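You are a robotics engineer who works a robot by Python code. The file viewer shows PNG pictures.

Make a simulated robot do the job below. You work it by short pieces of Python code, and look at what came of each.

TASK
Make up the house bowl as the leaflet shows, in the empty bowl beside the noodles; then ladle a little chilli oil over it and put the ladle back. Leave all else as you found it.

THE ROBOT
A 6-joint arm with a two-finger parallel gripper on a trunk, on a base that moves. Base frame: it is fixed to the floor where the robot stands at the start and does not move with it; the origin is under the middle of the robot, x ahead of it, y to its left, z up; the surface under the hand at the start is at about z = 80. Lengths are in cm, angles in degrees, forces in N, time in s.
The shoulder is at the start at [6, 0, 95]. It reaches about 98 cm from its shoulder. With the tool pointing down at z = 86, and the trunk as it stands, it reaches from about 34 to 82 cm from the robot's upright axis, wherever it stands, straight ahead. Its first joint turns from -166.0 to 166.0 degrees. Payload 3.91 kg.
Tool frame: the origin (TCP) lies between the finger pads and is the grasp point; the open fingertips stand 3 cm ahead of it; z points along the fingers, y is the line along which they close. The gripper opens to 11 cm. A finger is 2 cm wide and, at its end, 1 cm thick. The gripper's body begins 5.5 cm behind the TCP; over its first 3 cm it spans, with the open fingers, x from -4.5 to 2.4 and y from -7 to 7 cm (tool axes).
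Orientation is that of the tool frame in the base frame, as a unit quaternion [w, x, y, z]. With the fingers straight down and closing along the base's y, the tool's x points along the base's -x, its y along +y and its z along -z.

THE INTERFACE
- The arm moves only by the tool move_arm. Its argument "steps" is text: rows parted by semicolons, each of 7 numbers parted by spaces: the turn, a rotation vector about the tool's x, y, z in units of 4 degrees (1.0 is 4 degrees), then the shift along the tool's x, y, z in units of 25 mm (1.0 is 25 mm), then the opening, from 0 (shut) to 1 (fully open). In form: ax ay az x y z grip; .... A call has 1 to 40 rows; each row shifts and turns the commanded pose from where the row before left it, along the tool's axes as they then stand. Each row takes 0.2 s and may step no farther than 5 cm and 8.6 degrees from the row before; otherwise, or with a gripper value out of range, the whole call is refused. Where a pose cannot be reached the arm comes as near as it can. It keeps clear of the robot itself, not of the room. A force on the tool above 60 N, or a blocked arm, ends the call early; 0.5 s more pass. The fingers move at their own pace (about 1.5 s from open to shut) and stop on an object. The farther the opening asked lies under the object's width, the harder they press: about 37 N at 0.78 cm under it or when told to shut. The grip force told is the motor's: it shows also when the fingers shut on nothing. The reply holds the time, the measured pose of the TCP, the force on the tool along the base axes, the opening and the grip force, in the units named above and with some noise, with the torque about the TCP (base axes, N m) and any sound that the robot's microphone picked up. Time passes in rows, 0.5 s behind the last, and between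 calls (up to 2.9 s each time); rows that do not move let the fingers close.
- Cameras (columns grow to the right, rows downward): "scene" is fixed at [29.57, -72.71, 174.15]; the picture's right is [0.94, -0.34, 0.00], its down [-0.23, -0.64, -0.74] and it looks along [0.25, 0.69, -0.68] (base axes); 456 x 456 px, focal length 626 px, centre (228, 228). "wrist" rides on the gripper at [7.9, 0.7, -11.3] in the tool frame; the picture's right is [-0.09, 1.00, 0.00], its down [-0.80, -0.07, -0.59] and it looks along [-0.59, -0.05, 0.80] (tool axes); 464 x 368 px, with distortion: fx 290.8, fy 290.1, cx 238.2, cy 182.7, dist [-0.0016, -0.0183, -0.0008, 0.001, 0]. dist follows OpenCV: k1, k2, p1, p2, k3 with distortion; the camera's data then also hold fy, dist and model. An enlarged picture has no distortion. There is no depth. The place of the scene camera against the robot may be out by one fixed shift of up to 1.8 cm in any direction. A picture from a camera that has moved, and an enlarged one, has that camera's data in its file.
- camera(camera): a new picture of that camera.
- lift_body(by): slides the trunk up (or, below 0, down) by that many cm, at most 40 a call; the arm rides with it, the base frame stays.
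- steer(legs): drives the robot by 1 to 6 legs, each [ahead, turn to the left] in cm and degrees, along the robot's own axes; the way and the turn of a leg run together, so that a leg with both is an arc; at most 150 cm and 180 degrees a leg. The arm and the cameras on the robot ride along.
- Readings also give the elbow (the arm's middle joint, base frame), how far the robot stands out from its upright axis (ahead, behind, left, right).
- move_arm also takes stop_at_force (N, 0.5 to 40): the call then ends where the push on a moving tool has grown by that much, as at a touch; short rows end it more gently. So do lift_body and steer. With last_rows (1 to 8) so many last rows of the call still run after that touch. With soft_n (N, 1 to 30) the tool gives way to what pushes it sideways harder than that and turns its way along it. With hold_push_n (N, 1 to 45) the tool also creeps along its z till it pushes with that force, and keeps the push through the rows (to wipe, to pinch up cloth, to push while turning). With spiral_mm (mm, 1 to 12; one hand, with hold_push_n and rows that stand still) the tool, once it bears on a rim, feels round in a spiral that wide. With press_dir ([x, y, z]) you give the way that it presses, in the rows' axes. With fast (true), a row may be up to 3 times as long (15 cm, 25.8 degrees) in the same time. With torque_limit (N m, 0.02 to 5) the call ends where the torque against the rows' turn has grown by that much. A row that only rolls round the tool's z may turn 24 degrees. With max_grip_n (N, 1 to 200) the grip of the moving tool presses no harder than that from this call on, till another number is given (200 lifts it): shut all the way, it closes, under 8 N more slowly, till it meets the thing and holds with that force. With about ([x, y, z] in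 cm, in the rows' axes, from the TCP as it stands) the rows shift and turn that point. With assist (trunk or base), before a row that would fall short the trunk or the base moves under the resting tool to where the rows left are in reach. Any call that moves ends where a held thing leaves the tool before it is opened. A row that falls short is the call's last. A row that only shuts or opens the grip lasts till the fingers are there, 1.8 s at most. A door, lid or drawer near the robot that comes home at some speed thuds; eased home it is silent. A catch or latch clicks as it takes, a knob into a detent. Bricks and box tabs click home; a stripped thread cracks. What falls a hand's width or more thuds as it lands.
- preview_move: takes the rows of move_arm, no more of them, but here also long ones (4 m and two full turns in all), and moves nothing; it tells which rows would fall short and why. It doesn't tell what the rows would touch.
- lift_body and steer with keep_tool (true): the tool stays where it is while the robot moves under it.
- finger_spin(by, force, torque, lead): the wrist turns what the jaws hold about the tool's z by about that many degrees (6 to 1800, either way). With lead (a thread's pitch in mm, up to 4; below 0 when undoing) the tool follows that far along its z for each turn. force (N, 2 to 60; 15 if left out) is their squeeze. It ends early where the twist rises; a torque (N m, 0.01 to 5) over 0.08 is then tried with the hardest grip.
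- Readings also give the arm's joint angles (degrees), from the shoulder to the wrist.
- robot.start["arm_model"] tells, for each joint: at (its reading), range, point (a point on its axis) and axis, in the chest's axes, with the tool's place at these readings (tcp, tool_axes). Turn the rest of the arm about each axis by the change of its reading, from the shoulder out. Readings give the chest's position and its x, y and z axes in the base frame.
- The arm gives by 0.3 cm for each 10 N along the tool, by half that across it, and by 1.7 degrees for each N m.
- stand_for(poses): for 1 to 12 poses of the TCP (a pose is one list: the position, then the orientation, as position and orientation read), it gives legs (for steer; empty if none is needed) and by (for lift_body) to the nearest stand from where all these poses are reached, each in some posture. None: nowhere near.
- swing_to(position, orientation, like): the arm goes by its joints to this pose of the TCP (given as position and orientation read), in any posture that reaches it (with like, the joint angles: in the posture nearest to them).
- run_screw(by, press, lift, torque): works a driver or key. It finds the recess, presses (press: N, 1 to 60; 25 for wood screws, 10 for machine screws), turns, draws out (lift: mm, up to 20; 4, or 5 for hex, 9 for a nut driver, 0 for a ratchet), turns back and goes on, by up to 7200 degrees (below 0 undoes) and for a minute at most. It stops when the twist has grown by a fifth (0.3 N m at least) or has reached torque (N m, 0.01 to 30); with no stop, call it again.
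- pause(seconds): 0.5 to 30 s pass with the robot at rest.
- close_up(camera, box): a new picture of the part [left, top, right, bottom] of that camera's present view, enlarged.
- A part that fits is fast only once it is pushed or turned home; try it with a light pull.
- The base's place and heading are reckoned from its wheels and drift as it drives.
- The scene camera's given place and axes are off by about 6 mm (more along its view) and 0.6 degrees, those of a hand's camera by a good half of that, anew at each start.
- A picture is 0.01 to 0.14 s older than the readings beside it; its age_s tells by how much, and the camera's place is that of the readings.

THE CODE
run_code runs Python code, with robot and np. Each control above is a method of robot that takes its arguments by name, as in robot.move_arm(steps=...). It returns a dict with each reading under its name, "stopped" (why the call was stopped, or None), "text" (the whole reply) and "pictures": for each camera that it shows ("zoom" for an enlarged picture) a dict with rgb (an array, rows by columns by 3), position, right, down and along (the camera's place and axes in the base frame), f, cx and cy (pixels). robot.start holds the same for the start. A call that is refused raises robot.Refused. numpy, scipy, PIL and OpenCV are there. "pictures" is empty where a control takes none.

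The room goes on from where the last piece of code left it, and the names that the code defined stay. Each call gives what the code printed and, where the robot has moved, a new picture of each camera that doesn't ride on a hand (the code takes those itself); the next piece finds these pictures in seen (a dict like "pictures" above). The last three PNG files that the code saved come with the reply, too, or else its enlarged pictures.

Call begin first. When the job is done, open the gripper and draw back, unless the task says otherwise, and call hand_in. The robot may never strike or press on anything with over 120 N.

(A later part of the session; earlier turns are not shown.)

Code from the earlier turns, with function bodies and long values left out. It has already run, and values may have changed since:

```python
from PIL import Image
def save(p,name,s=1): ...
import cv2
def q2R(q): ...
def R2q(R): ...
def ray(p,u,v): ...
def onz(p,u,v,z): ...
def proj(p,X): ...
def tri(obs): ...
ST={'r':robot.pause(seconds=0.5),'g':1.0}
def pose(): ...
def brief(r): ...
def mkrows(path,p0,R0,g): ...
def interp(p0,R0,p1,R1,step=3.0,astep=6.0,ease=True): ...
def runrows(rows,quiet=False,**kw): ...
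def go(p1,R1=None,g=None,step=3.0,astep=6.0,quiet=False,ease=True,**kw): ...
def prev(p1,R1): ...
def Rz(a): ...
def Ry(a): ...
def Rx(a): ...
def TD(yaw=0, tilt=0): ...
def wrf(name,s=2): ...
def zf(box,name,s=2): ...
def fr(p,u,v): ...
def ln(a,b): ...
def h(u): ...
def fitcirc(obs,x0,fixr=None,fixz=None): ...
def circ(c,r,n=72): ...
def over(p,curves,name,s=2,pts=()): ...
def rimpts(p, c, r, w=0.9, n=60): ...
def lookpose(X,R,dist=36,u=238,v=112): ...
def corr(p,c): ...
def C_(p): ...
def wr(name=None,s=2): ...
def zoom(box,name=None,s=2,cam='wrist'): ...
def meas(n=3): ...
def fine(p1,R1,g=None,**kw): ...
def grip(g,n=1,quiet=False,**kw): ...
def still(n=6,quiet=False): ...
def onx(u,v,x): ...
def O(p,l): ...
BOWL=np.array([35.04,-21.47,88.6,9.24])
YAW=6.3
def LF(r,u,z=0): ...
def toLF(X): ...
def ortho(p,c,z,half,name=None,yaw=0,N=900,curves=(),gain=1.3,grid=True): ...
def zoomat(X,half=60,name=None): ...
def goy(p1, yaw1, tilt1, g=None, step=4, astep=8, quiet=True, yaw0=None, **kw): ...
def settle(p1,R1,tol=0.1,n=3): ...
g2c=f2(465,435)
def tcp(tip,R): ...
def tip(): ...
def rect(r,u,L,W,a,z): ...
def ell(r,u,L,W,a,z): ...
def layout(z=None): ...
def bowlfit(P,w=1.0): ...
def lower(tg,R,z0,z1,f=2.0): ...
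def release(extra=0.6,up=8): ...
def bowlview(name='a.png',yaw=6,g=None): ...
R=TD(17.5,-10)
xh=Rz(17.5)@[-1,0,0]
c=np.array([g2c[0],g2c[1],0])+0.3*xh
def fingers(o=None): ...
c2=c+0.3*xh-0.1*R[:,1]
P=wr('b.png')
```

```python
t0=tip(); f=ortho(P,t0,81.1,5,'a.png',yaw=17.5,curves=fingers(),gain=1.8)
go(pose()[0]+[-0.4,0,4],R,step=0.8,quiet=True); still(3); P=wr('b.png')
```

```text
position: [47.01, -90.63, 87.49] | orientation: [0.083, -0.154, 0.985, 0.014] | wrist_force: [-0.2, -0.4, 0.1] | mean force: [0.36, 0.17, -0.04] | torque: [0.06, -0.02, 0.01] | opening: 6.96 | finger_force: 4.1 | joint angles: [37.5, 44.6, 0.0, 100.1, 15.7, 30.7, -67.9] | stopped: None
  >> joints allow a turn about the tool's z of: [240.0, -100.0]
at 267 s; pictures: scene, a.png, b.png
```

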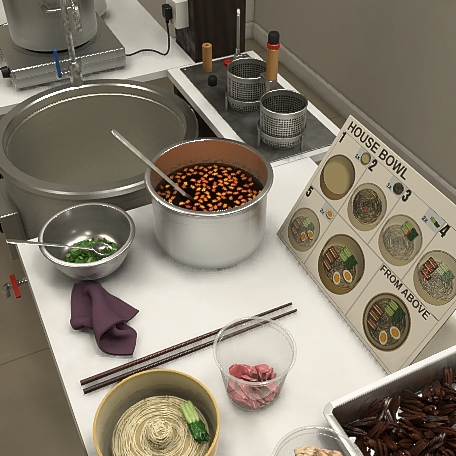

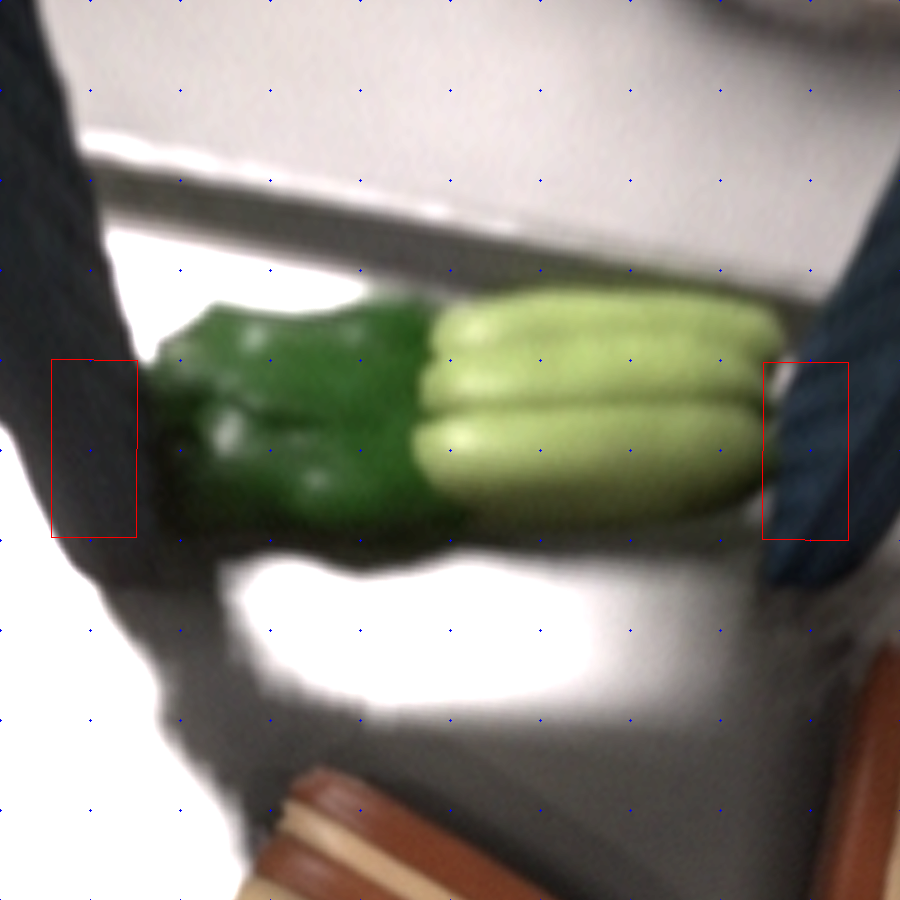

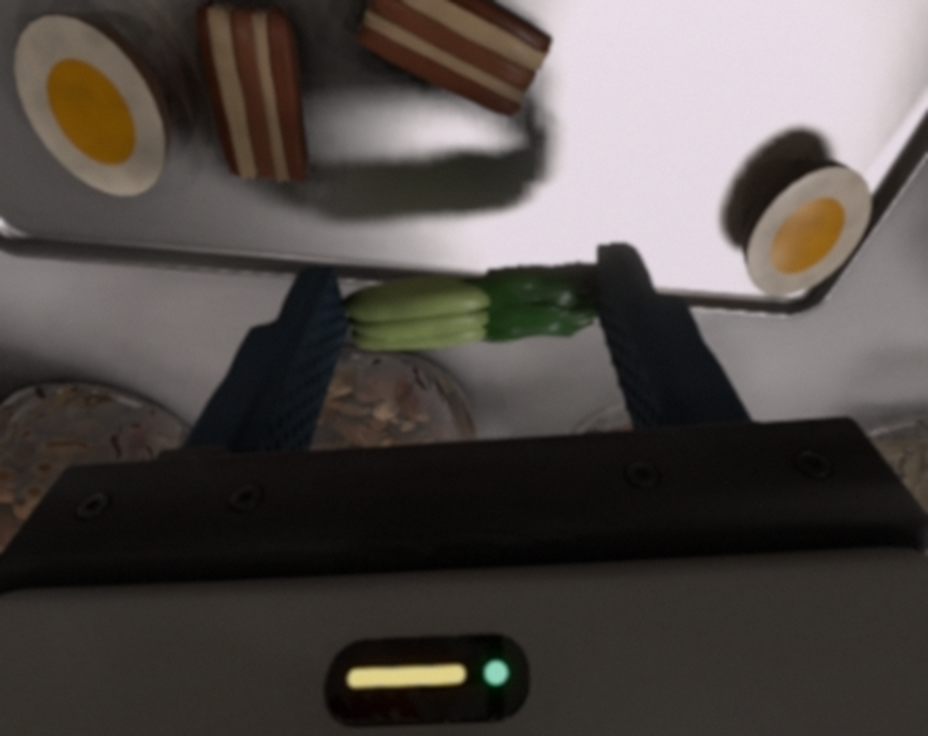

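```python
go(pose()[0]+[-2,0,19],R,step=2.5,quiet=True)
goy([42,-50,108],100,-10,astep=7)
R=TD(186.3,-10); tg=LF(0.25,3.85,0)
goy(tcp(tg+[0,0,101],R),186.3,-10,astep=7)
go(tcp(tg+[0,0,90],R),R,step=2); print(settle(tcp(tg+[0,0,90],R),R))
P=wr(); d=bowlfit(P); over(P,[circ(BOWL[:3],BOWL[3])]+layout()[:2],'a.png')
f=ortho(P,LF(0,4),85.2,7,'b.png',yaw=YAW,curves=fingers()+layout()[:2],gain=1.4)
```

```text
position: [39.34, -20.99, 92.79] | orientation: [0.003, 0.995, 0.055, -0.088] | wrist_force: [0.7, 0.4, -0.2] | torque: [0.0, 0.01, -0.02] | opening: 6.96 | finger_force: 4.0 | joint angles: [-40.4, 41.7, 0.0, 95.2, 7.6, 51.6, -150.6] | stopped: None
  >> joints allow a turn about the tool's z of: [320.0, -20.0]
[-0.02  0.03  0.07]
rim pts 66 offset [0.1  0.14 0.  ] err 0.034
at 280 s; pictures: scene, a.png, b.png
```

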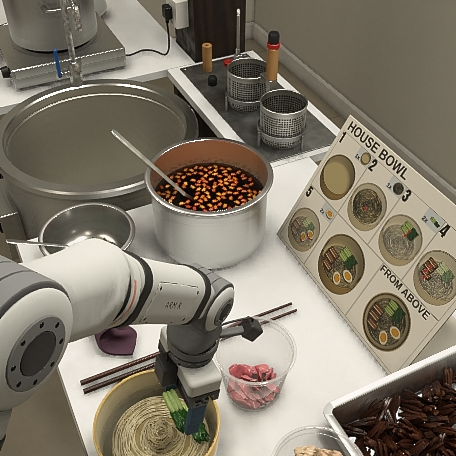

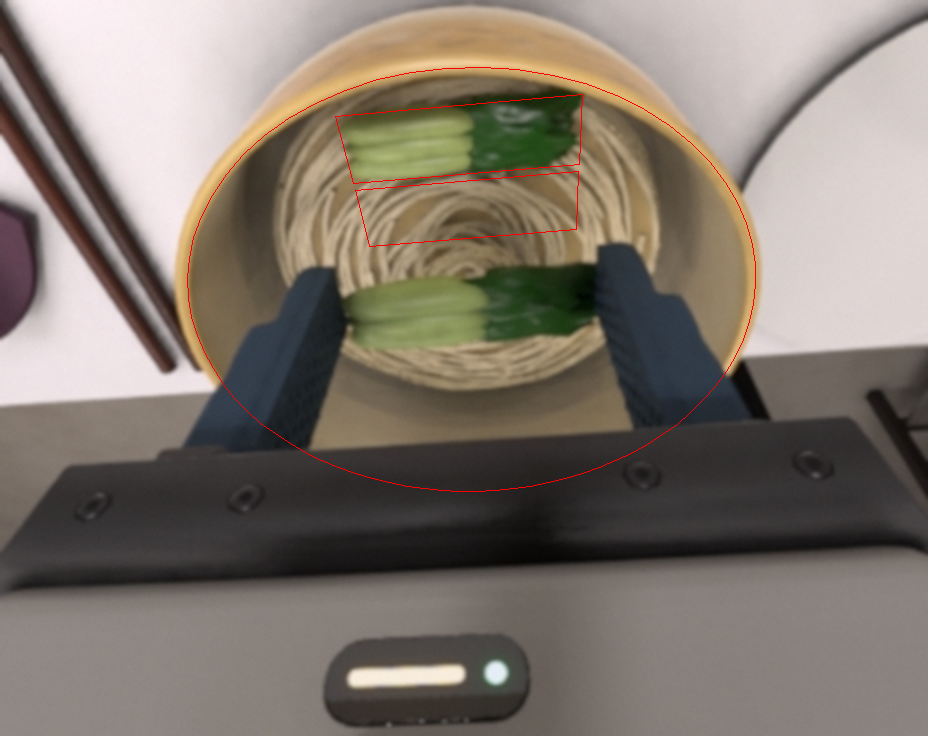

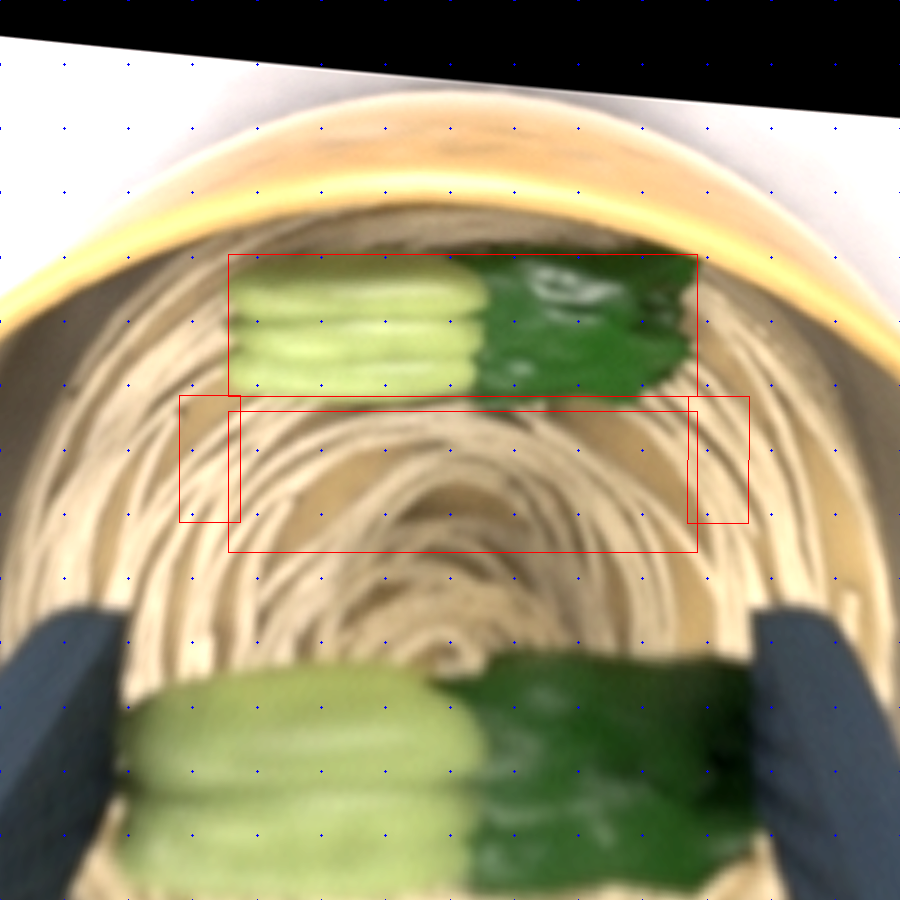

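```python
tg=LF(0.22,3.92,0)
lower(tg,R,87.6,84.45,f=2.0)
P=wr('a.png')
```

```text
settled [-0.12 -0.08  0.04]
position: [39.68, -21.31, 87.72] | orientation: [0.002, 0.994, 0.055, -0.089] | wrist_force: [-0.6, 0.4, 1.9] | torque: [0.01, 0.04, 0.01] | opening: 6.96 | finger_force: 4.1 | joint angles: [-40.0, 46.9, 0.0, 95.0, 8.2, 46.7, -151.9] | stopped: stopped in row 26: the force on the tool changed by as much as was asked; the commanded pose now lies on the row's line, as far along as the tool got
  >> joints allow a turn about the tool's z of: [320.0, -20.0]
  >> stopped in row 26: the force on the tool changed by as much as was asked; the commanded pose now lies on the row's line, as far along as the tool got
position: [39.69, -21.31, 87.72] | orientation: [0.002, 0.994, 0.055, -0.089] | wrist_force: [-0.5, 0.1, 1.7] | mean force: [-0.15, -0.08, 0.81] | torque: [0.04, 0.01, -0.01] | opening: 6.96 | finger_force: 3.5 | joint angles: [-40.0, 46.9, 0.0, 95.0, 8.2, 46.7, -151.9] | stopped: None
  >> joints allow a turn about the tool's z of: [320.0, -20.0]
tip [ 39.16 -21.35  84.77] LF [ 0.33  4.11 84.77]
at 292 s; pictures: scene, a.png
```

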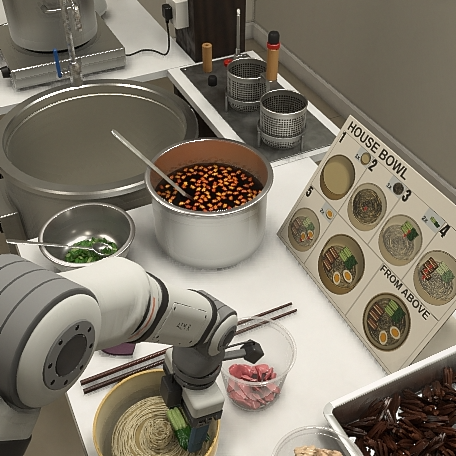

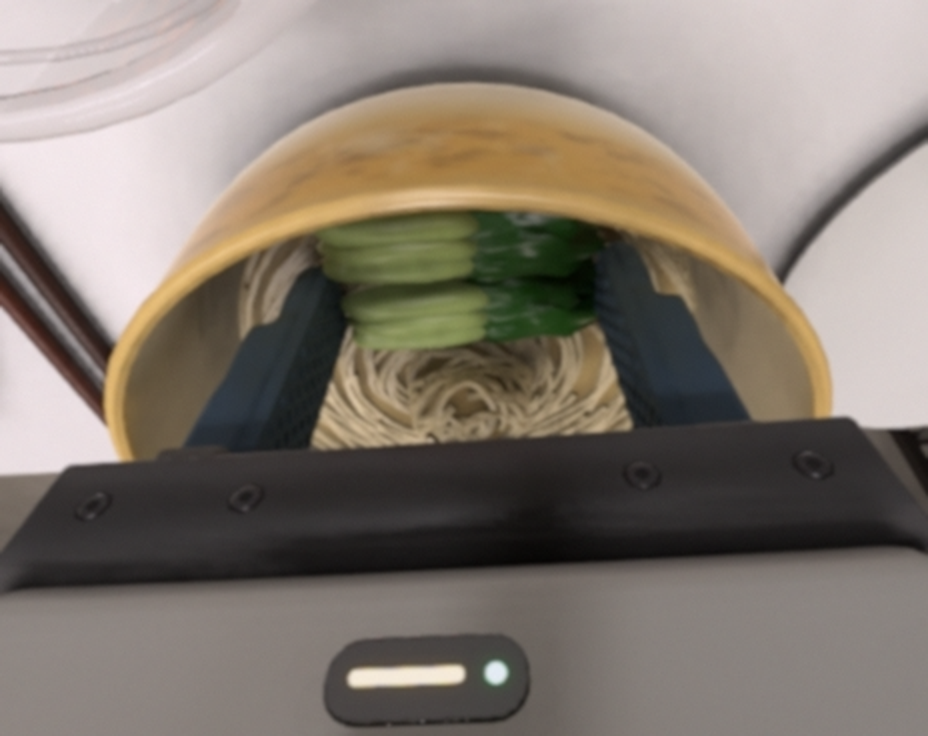

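```python
release(0.9)
P,d,f=bowlview(g=0.9)
```

```text
position: [39.7, -21.3, 87.69] | orientation: [0.002, 0.994, 0.055, -0.089] | wrist_force: [-0.3, -0.5, 0.4] | mean force: [-0.43, -0.16, -0.17] | torque: [-0.03, 0.02, -0.01] | opening: 7.87 | finger_force: 0.1 | joint angles: [-40.0, 46.9, 0.0, 95.0, 8.2, 46.7, -151.9] | stopped: None
  >> joints allow a turn about the tool's z of: [320.0, -20.0]
rim pts 120 offset [-0.03  0.07  0.  ] err 0.015
at 303 s; pictures: scene, a.png
```

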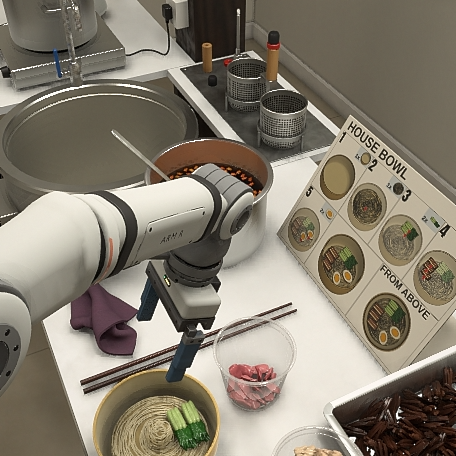

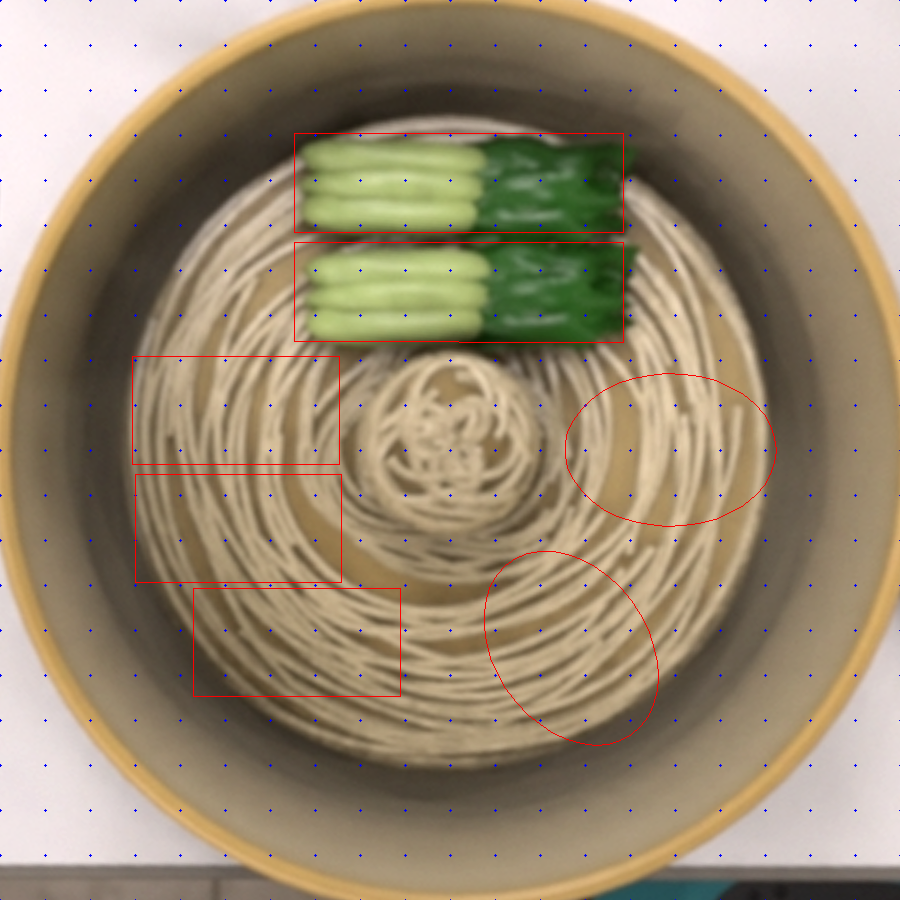

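```python
goy([40,-60,110],3,20)
R=TD(0,22); goy(lookpose([40.5,-94,81.4],R,31),0,22,g=1.0); still(3,True)
PK=zoomat([40.5,-94,81.4],85); fp=ortho(PK,[40.5,-94],81.4,9,'a.png',gain=1.4)
```

```text
at 310 s; pictures: scene, a.png
```

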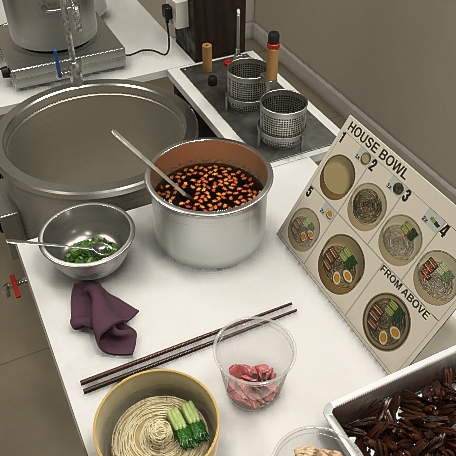

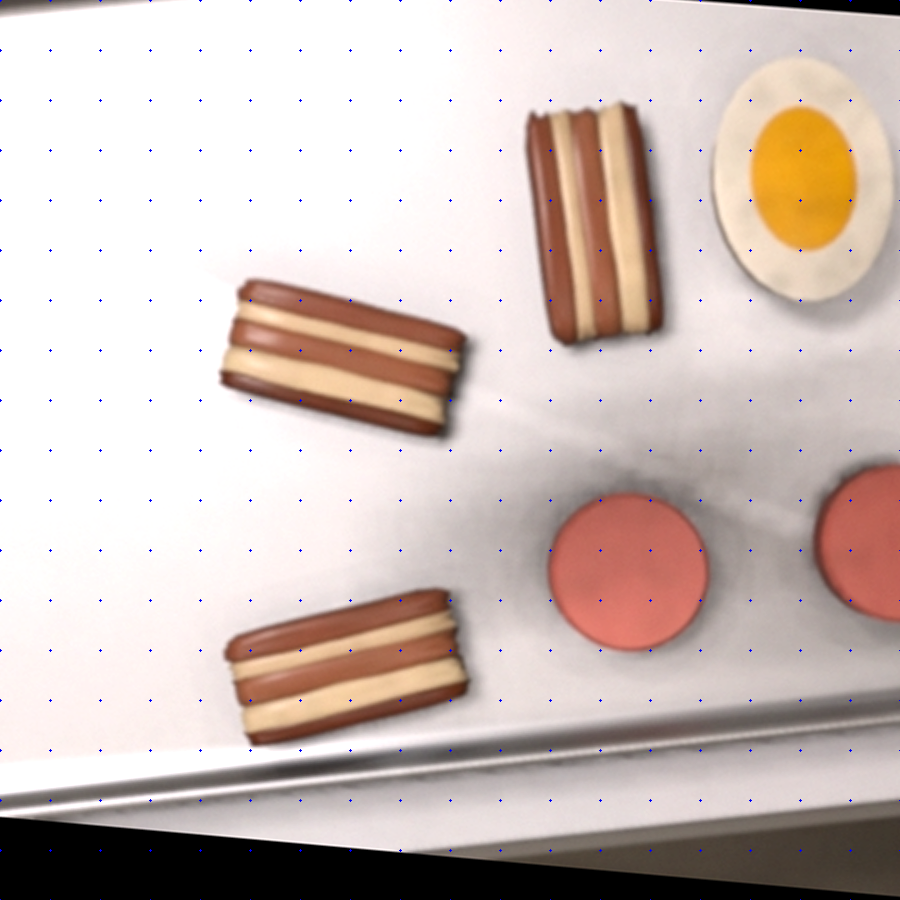

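```python
def seg(P,c,z,half=5,yaw=0,thr=0.22,name=None,curves=()):
    N=500; up=Rz(yaw)@[1,0,0]; rt=np.array([up[1],-up[0],0]); c3=np.array([c[0],c[1],z])
    g=(np.arange(N)-N/2)/(N/2)*half; U,V=np.meshgrid(g,-g); X=c3+U[...,None]*rt+V[...,None]*up
    uv=proj(P,X.reshape(-1,3)).reshape(N,N,2).astype(np.float32)
    im=cv2.remap(P['rgb'],uv[...,0],uv[...,1],cv2.INTER_LINEAR); f=cv2.GaussianBlur(im.astype(np.float32),(0,0),2)
    m=((f[...,0]-f[...,2])/(f[...,0]+8)>thr).astype(np.uint8); m=cv2.morphologyEx(m,cv2.MORPH_CLOSE,np.ones((9,9),np.uint8))
    n,l,st,ce=cv2.connectedComponentsWithStats(m)
    k=min([i for i in range(1,n) if st[i,4]>2000],key=lambda i:np.hypot(*(ce[i]-N/2)))
    cn=cv2.convexHull(max(cv2.findContours((l==k).astype(np.uint8),0,1)[0],key=len)); M=cv2.moments(cn)
    u,v=M['m10']/M['m00'],M['m01']/M['m00']; s=2*half/N
    ang=-0.5*np.degrees(np.arctan2(2*M['mu11'],M['mu20']-M['mu02']))
    X=c3+(u-N/2)*s*rt-(v-N/2)*s*up
    if name:
        im=np.clip(im*1.5,0,255).astype(np.uint8); cv2.polylines(im,[cn],True,(0,255,0),1)
        for cu in curves:
            q=np.array(cu)-c3; cv2.polylines(im,[np.stack([N/2+q@rt/s,N/2-q@up/s],1).round().astype(np.int32)],False,(255,0,0),1)
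        Image.fromarray(im).resize((750,750)).save(name)
    print('seg centre',X,'angle',round(ang,1),'size',np.array(cv2.minAreaRect(cn)[1])*s)
    return X,ang
pA=fp(344,357); pB=fp(348,667); pC=fp(596,223); print(pA,pB,pC)
def hover(c,yaw,tilt,g,zt=83.2,high=None):
    R=TD(yaw,tilt); c=np.array([c[0],c[1],0])
    if high: goy(tcp(c+[0,0,high],R),yaw,tilt,g=g)
    ST['g']=g
    go(tcp(c+[0,0,zt+2.5],R),R,step=2,quiet=True)
    go(tcp(c+[0,0,zt],R),R,step=1,stop_at_force=4,quiet=True)
    print('settle',settle(tcp(c+[0,0,zt],R),R,tol=0.15)); return R
R=hover(pA,76,0,0.37,high=96)
P=wr('a.png'); X,a=seg(P,pA,80.85,yaw=76,name='b.png',curves=fingers())
```

```text
[ 42.36 -91.88  81.4 ] [ 36.16 -91.96  81.4 ] [ 45.04 -96.92  81.4 ]
settle [0.11 0.06 0.  ]
seg centre [ 42.34 -91.98  80.85] angle 89.3 size [2.18 4.88]
at 318 s; pictures: scene, a.png, b.png
```

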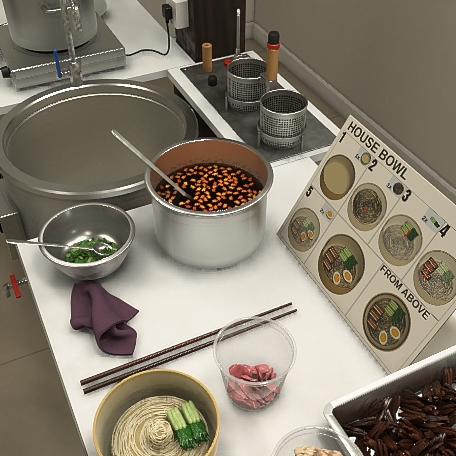

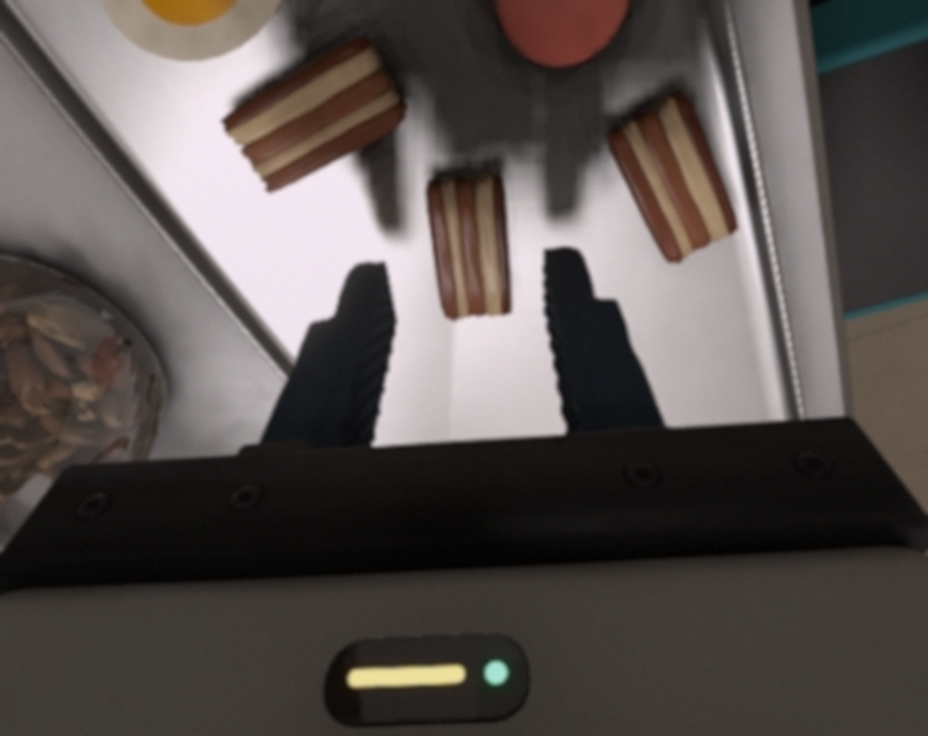

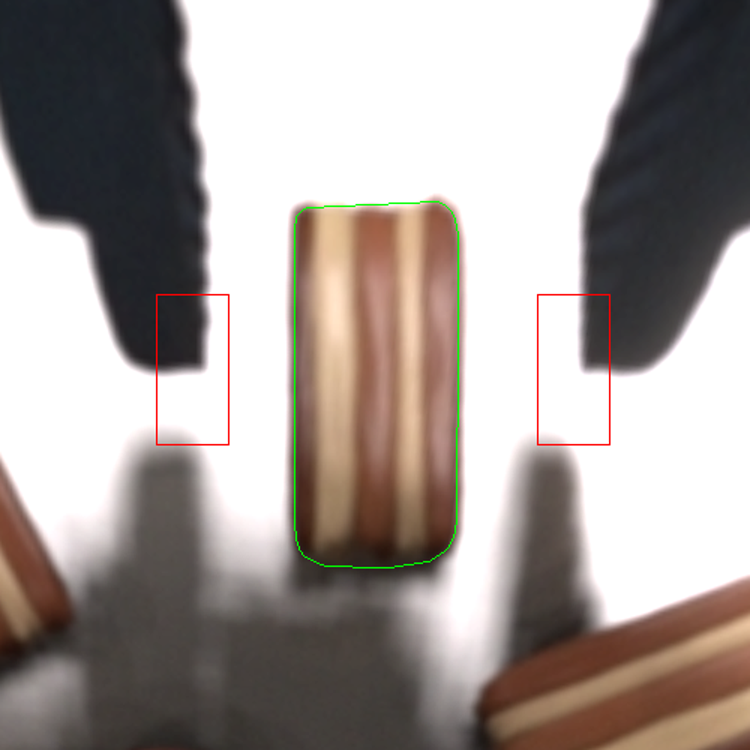

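```python
def take(c,R,zt=80.55,f=4,lift=4):
    t=tcp([c[0],c[1],zt],R)
    go(t,R,step=0.4,stop_at_force=3,quiet=True); print('settle',settle(t,R,tol=0.15))
    grip(0,1,True,max_grip_n=f); still(4); t0=tip(); print('tip',t0)
    P0=wr()
    go(pose()[0]+[0,0,lift],R,step=0.8,quiet=True); still(2)
    return t0,P0
t0,P0=take(X,R); P=wr('a.png')
Xh,a=seg(P,tip(),tip()[2]+80.85-t0[2],yaw=76,name='b.png',curves=fingers()); off=pose()[1].T@(Xh-tip()); print('off',off)
```

```text
settle [ 0.01 -0.03 -0.01]
position: [42.44, -91.93, 83.37] | orientation: [-0.003, -0.615, 0.789, -0.002] | wrist_force: [-0.8, 0.4, 1.8] | mean force: [-0.37, 0.03, 0.92] | torque: [0.04, -0.01, 0.04] | opening: 2.14 | finger_force: 5.6 | joint angles: [38.4, 48.3, 0.0, 101.0, -0.8, 30.4, -113.1] | stopped: None
  >> joints allow a turn about the tool's z of: [280.0, -60.0]
tip [ 42.43 -91.95  80.37]
position: [42.51, -91.87, 87.55] | orientation: [0.001, -0.619, 0.786, 0.0] | wrist_force: [-0.3, -0.6, -0.2] | mean force: [-0.12, -0.46, 0.0] | torque: [0.01, 0.0, -0.01] | opening: 2.14 | finger_force: 5.5 | joint angles: [38.5, 43.7, 0.0, 101.7, 0.1, 34.5, -114.5] | stopped: None
  >> joints allow a turn about the tool's z of: [280.0, -50.0]
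seg centre [ 42.61 -91.85  85.03] angle 89.4 size [5.1  2.38]
off [-0.04 -0.09 -0.48]
at 328 s; pictures: scene, a.png, b.png
```

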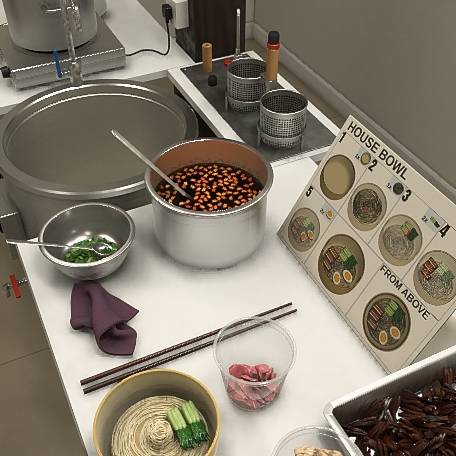

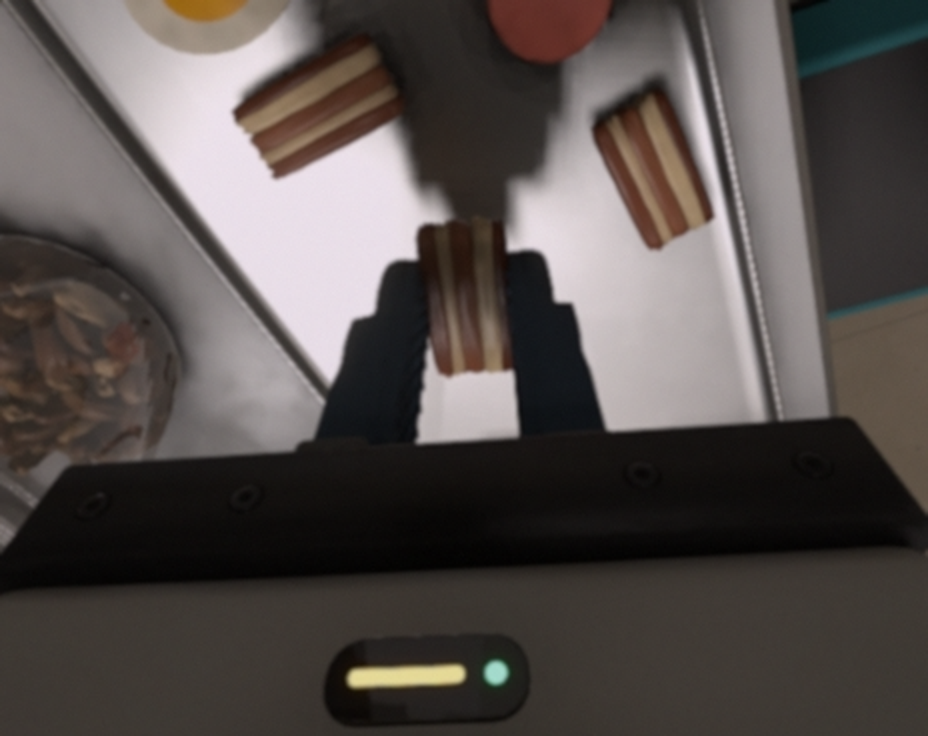

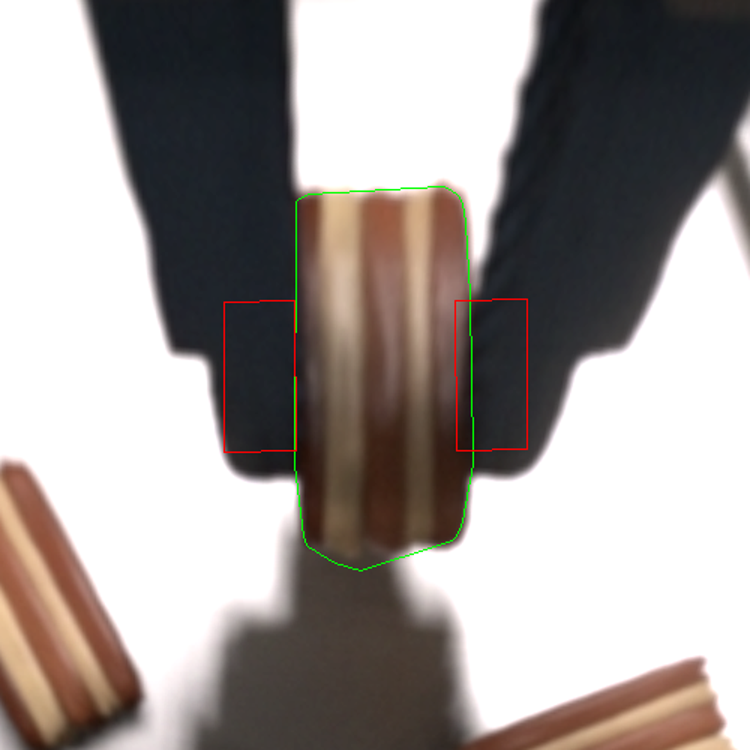

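```python
def carry(tg,yaw,tilt,zt=90.5,ymid=None):
    p,R=pose(); go([p[0],p[1],106],R,step=2.5,quiet=True)
    R=TD(yaw,tilt)
    if ymid is not None: goy([42,-50,108],ymid,tilt,astep=7)
    goy(tcp([tg[0],tg[1],102],R),yaw,tilt,astep=7)
    go(tcp([tg[0],tg[1],zt],R),R,step=2,quiet=True); print('settle',settle(tcp([tg[0],tg[1],zt],R),R,tol=0.15)); print(ST['r']['opening'],ST['r']['joint angles'])
    return R
tg=LF(-4.72,0.9,0)
R=carry(tg,96.3,0)
P=wr(); d=bowlfit(P); over(P,[circ(BOWL[:3],BOWL[3])]+layout()[:3],'a.png')
lower(tg+0.7*d,R,86.0,84.2)
P=wr(); over(P,[circ(BOWL[:3],BOWL[3])]+layout()[:3],'b.png')
```

```text
settle [-0.01  0.07 -0.03]
2.14 [-48.6, 38.2, 0.0, 100.4, 0.5, 41.4, -47.4]
rim pts 55 offset [ 0.03 -0.02  0.  ] err 0.043
settled [-0.09  0.04  0.  ]
position: [35.53, -16.7, 87.42] | orientation: [0.002, 0.745, -0.667, 0.001] | wrist_force: [0.2, 0.3, 1.5] | torque: [-0.02, -0.01, -0.03] | opening: 2.14 | finger_force: 6.3 | joint angles: [-48.6, 44.4, 0.0, 100.3, -0.2, 35.4, -46.9] | stopped: stopped in row 16: the force on the tool changed by as much as was asked; the commanded pose now lies on the row's line, as far along as the tool got
  >> joints allow a turn about the tool's z of: [220.0, -120.0]
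  >> stopped in row 16: the force on the tool changed by as much as was asked; the commanded pose now lies on the row's line, as far along as the tool got
position: [35.53, -16.7, 87.42] | orientation: [0.002, 0.745, -0.667, 0.001] | wrist_force: [0.2, 0.3, 0.2] | mean force: [0.14, 0.1, 0.96] | torque: [-0.04, 0.0, -0.02] | opening: 2.14 | finger_force: 5.5 | joint angles: [-48.6, 44.4, 0.0, 100.4, -0.2, 35.4, -46.9] | stopped: None
  >> joints allow a turn about the tool's z of: [220.0, -120.0]
tip [ 35.53 -16.71  84.42] LF [-4.67  1.01 84.42]
at 349 s; pictures: scene, a.png, b.png
```

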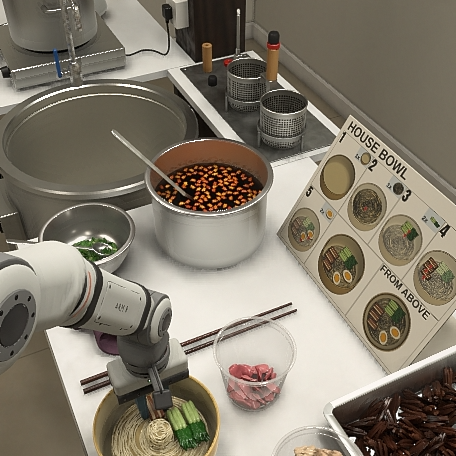

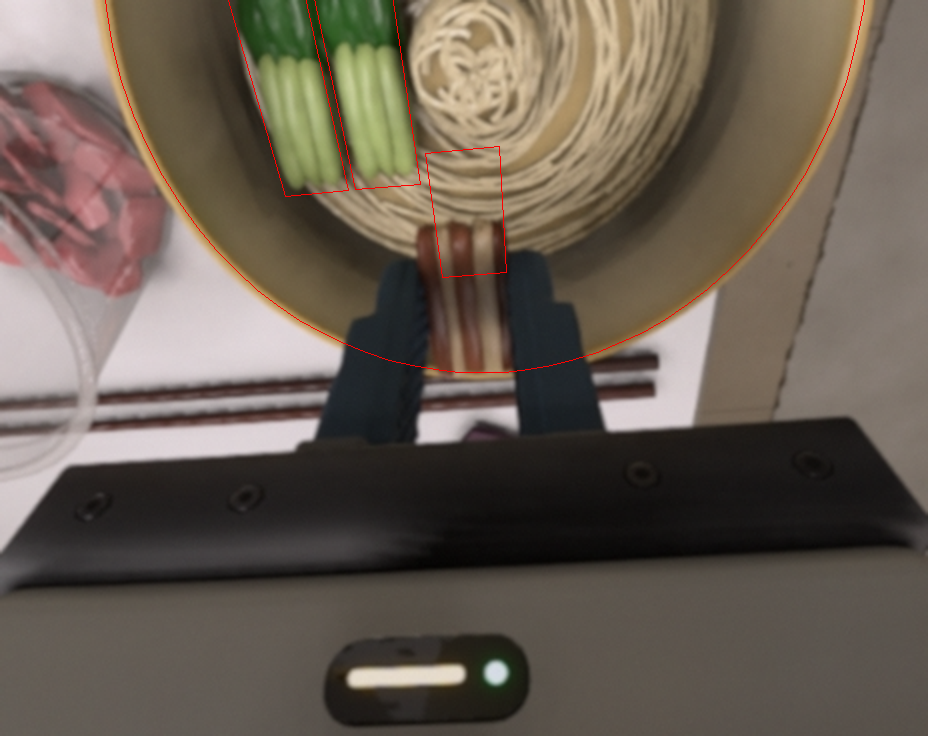

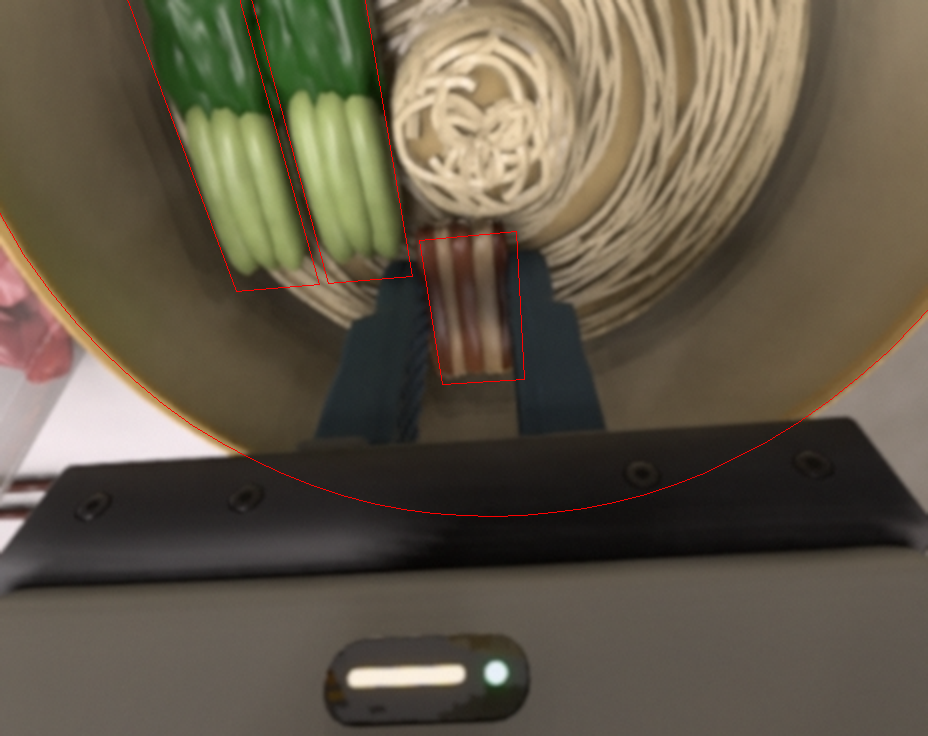

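```python
release(0.7)
p,R=pose(); go([p[0],p[1],107],R,step=3,quiet=True)
goy([42,-60,108],40,0)
xh=Rz(13.8)@[1,0,0]
R=hover(pB+0.3*xh,13.8,0,5.8/11,high=103)
P=wr('a.png'); X,a=seg(P,pB,80.85,yaw=13.8,name='b.png',curves=fingers())
```

```text
position: [35.54, -16.69, 87.4] | orientation: [0.002, 0.745, -0.667, 0.001] | wrist_force: [0.1, -0.3, -0.4] | mean force: [0.09, -0.17, 0.11] | torque: [-0.03, 0.0, -0.03] | opening: 2.85 | finger_force: 0.0 | joint angles: [-48.6, 44.5, 0.0, 100.3, -0.2, 35.4, -46.9] | stopped: None
  >> joints allow a turn about the tool's z of: [220.0, -120.0]
settle [ 0.07 -0.02  0.  ]
seg centre [ 36.19 -92.21  80.85] angle -0.3 size [2.75 4.74]
at 365 s; pictures: scene, a.png, b.png
```

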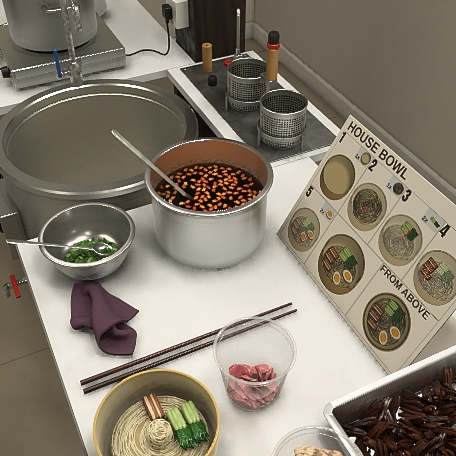

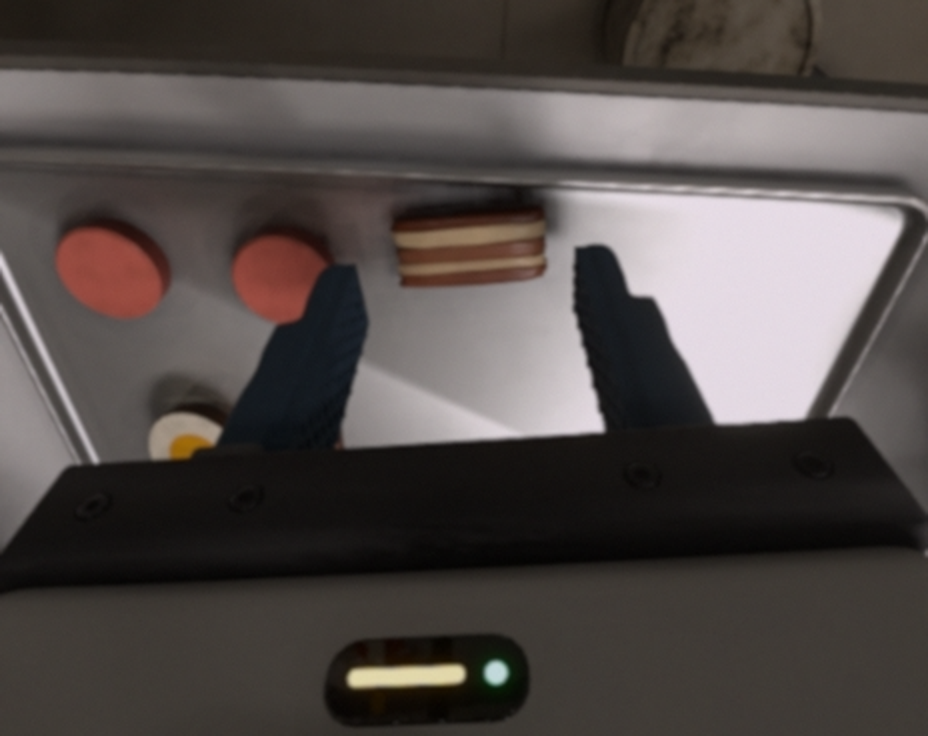

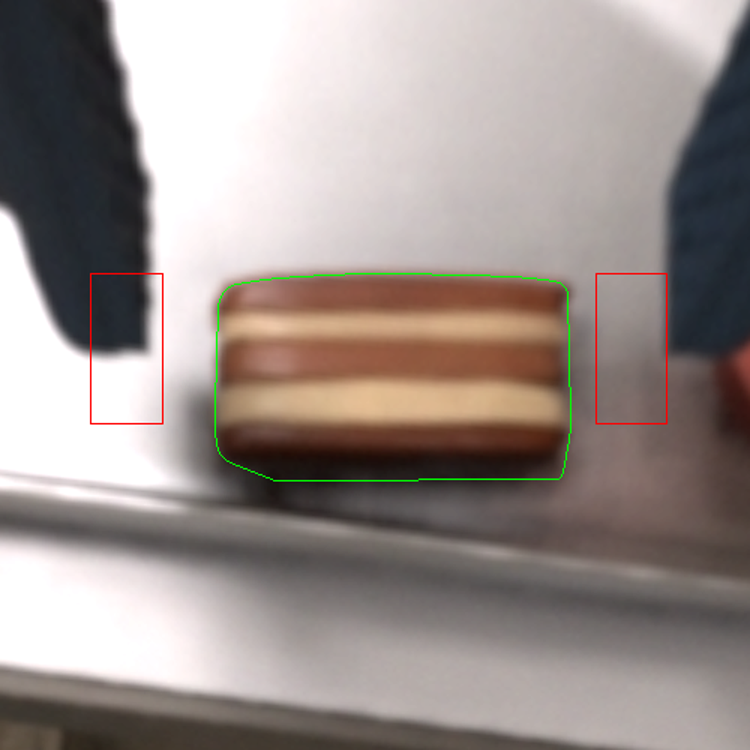

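```python
t0,P0=take(X+0.3*xh,R,zt=80.6,lift=2.5); P=wr('a.png')
c=np.array([42.2,-89.5,0])
go(tcp(c+[0,0,83],R),R,step=1.5,quiet=True)
go(tcp(c+[0,0,81.4],R),R,step=0.6,quiet=True); still(2,True)
go(tcp(c+[0,0,80.3],R),R,step=0.12,ease=False,stop_at_force=2,quiet=True); print(tip()); cB=tip()-0.25*xh
release(1.0,up=5)
R=TD(103.8,0); goy(tcp([cB[0],cB[1],85.7],R),103.8,0,g=0.37)
R=hover(cB,103.8,0,0.37)
P=wr('b.png'); X,a=seg(P,cB,80.85,yaw=103.8,name='c.png',curves=fingers())
```

```text
settle [-0.07 -0.02 -0.04]
position: [36.44, -92.16, 83.6] | orientation: [-0.003, -0.121, 0.993, 0.001] | wrist_force: [0.2, -0.1, -0.1] | mean force: [-0.04, -0.14, 0.67] | torque: [-0.01, 0.0, 0.0] | opening: 4.56 | finger_force: 3.6 | joint angles: [43.0, 44.7, 0.0, 109.8, -0.4, 25.7, -56.1] | stopped: None
  >> joints allow a turn about the tool's z of: [230.0, -110.0]
tip [ 36.42 -92.16  80.6 ]
position: [36.2, -92.11, 86.14] | orientation: [0.001, -0.122, 0.993, -0.001] | wrist_force: [-0.1, 0.2, 0.0] | mean force: [0.06, 0.01, 0.07] | torque: [0.01, -0.02, 0.01] | opening: 4.56 | finger_force: 3.4 | joint angles: [43.0, 41.4, 0.0, 110.7, 0.0, 27.6, -56.6] | stopped: None
  >> joints allow a turn about the tool's z of: [230.0, -110.0]
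position: [42.17, -89.55, 83.53] | orientation: [0.002, -0.12, 0.993, 0.001] | wrist_force: [-0.2, -0.8, 0.4] | torque: [0.01, 0.04, 0.0] | opening: 4.56 | finger_force: 3.6 | joint angles: [36.8, 46.8, 0.0, 104.5, 0.5, 28.7, -50.6] | stopped: stopped in row 11: the force on the tool changed by as much as was asked; the commanded pose now lies on the row's line, as far along as the tool got
  >> joints allow a turn about the tool's z of: [220.0, -120.0]
  >> stopped in row 11: the force on the tool changed by as much as was asked; the commanded pose now lies on the row's line, as far along as the tool got
[ 42.18 -89.54  80.53]
position: [42.06, -89.48, 83.44] | orientation: [0.002, -0.12, 0.993, 0.001] | wrist_force: [-0.4, 0.3, 0.3] | mean force: [0.19, -0.22, 0.21] | torque: [-0.02, -0.02, 0.0] | opening: 5.57 | finger_force: 0.0 | joint angles: [36.9, 46.7, 0.0, 104.7, 0.5, 28.6, -50.6] | stopped: None
  >> joints allow a turn about the tool's z of: [220.0, -120.0]
settle [ 0.07 -0.02  0.15]
seg centre [ 42.4  -89.84  80.85] angle -89.5 size [2.46 4.88]
at 391 s; pictures: scene, a.png, b.png, c.png
```

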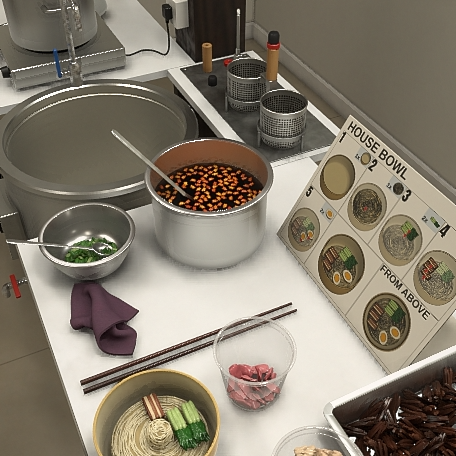

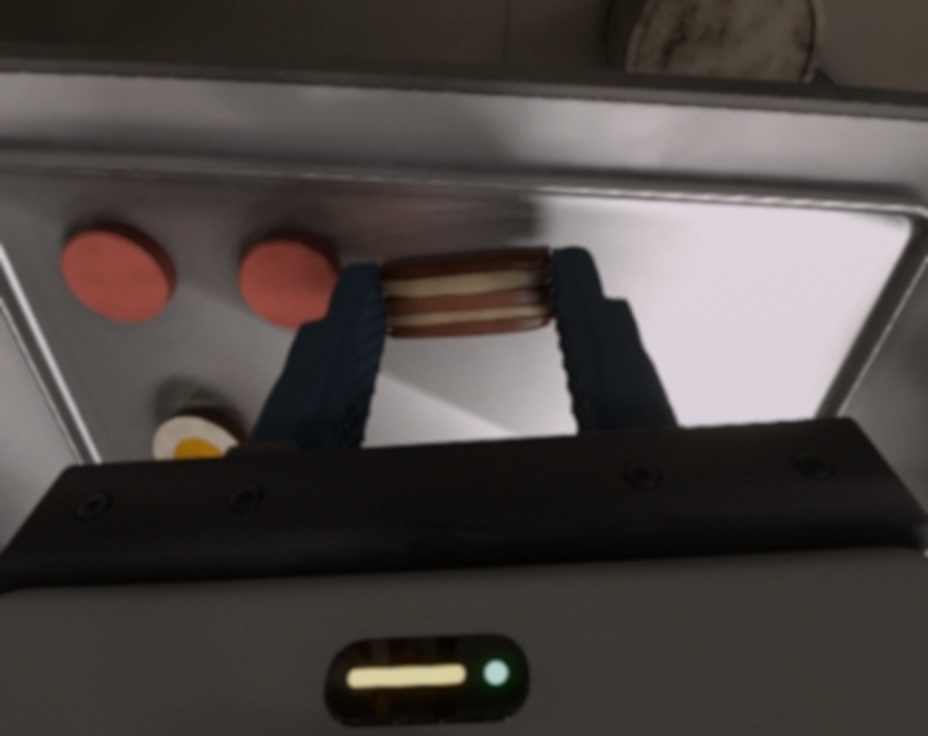

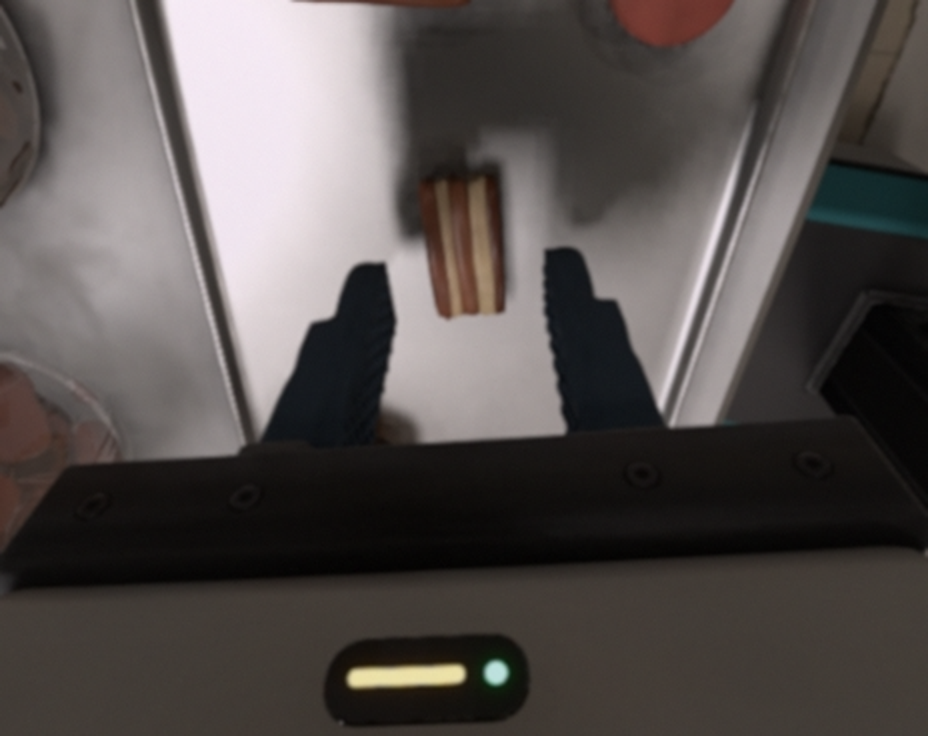

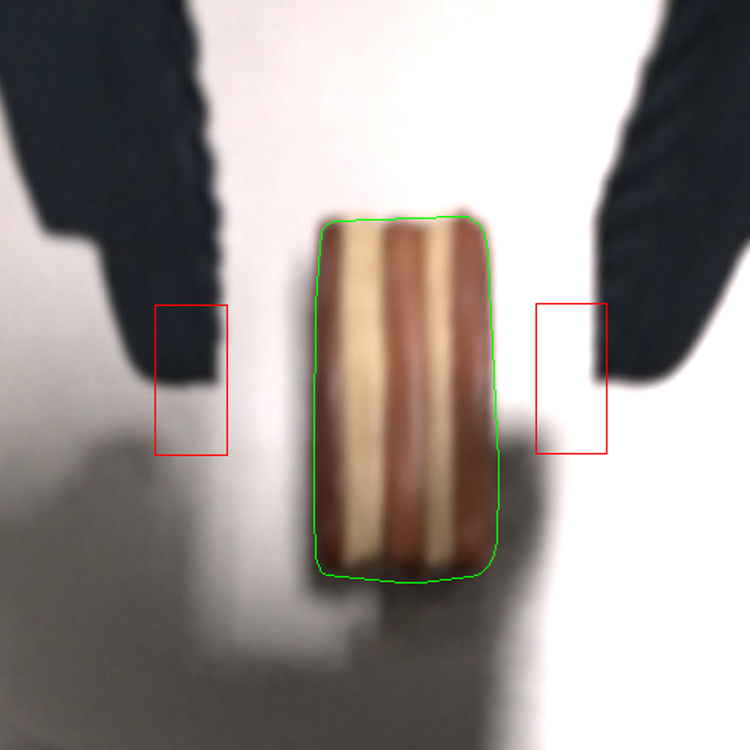

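```python
t0,P0=take(X-0.15*R[:,0],R,zt=80.6)
P=wr(); Xh,a=seg(P,tip(),tip()[2]+80.85-t0[2],yaw=103.8,name='a.png',curves=fingers()); off=pose()[1].T@(Xh-tip()); print('off',off)
tg=LF(-4.68,-2.7,0)
R=carry(tg,96.3,0,zt=88)
P=wr(); d=bowlfit(P); over(P,[circ(BOWL[:3],BOWL[3])]+layout()[:4],'b.png')
f=ortho(P,LF(-4.7,-1),85.2,6,'c.png',yaw=YAW,curves=fingers(2.7)+layout()[:5],gain=1.4)
```

```text
settle [ 0.06 -0.07  0.  ]
position: [42.41, -89.75, 83.57] | orientation: [-0.002, 0.785, -0.619, -0.002] | wrist_force: [0.0, -0.3, -0.2] | mean force: [0.13, 0.08, 0.33] | torque: [0.03, -0.04, -0.03] | opening: 2.14 | finger_force: 4.1 | joint angles: [36.9, 47.1, 0.0, 103.8, 0.8, 29.3, -140.5] | stopped: None
  >> joints allow a turn about the tool's z of: [310.0, -30.0]
tip [ 42.41 -89.73  80.57]
position: [42.48, -89.83, 87.5] | orientation: [0.002, 0.789, -0.615, 0.0] | wrist_force: [0.1, 0.5, -0.2] | mean force: [-0.22, -0.2, 0.08] | torque: [0.03, 0.01, 0.04] | opening: 2.14 | finger_force: 4.3 | joint angles: [36.7, 42.6, 0.0, 104.4, -0.2, 33.0, -140.0] | stopped: None
  >> joints allow a turn about the tool's z of: [310.0, -30.0]
seg centre [ 42.53 -90.38  84.78] angle 87.8 size [7.3  2.44]
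off [ 0.54  0.08 -0.28]
settle [-0.13 -0.12 -0.07]
2.14 [-51.4, 37.9, 0.0, 106.5, 0.2, 35.2, -44.5]
rim pts 45 offset [0.16 0.08 0.  ] err 0.022
at 411 s; pictures: scene, a.png, b.png, c.png
```

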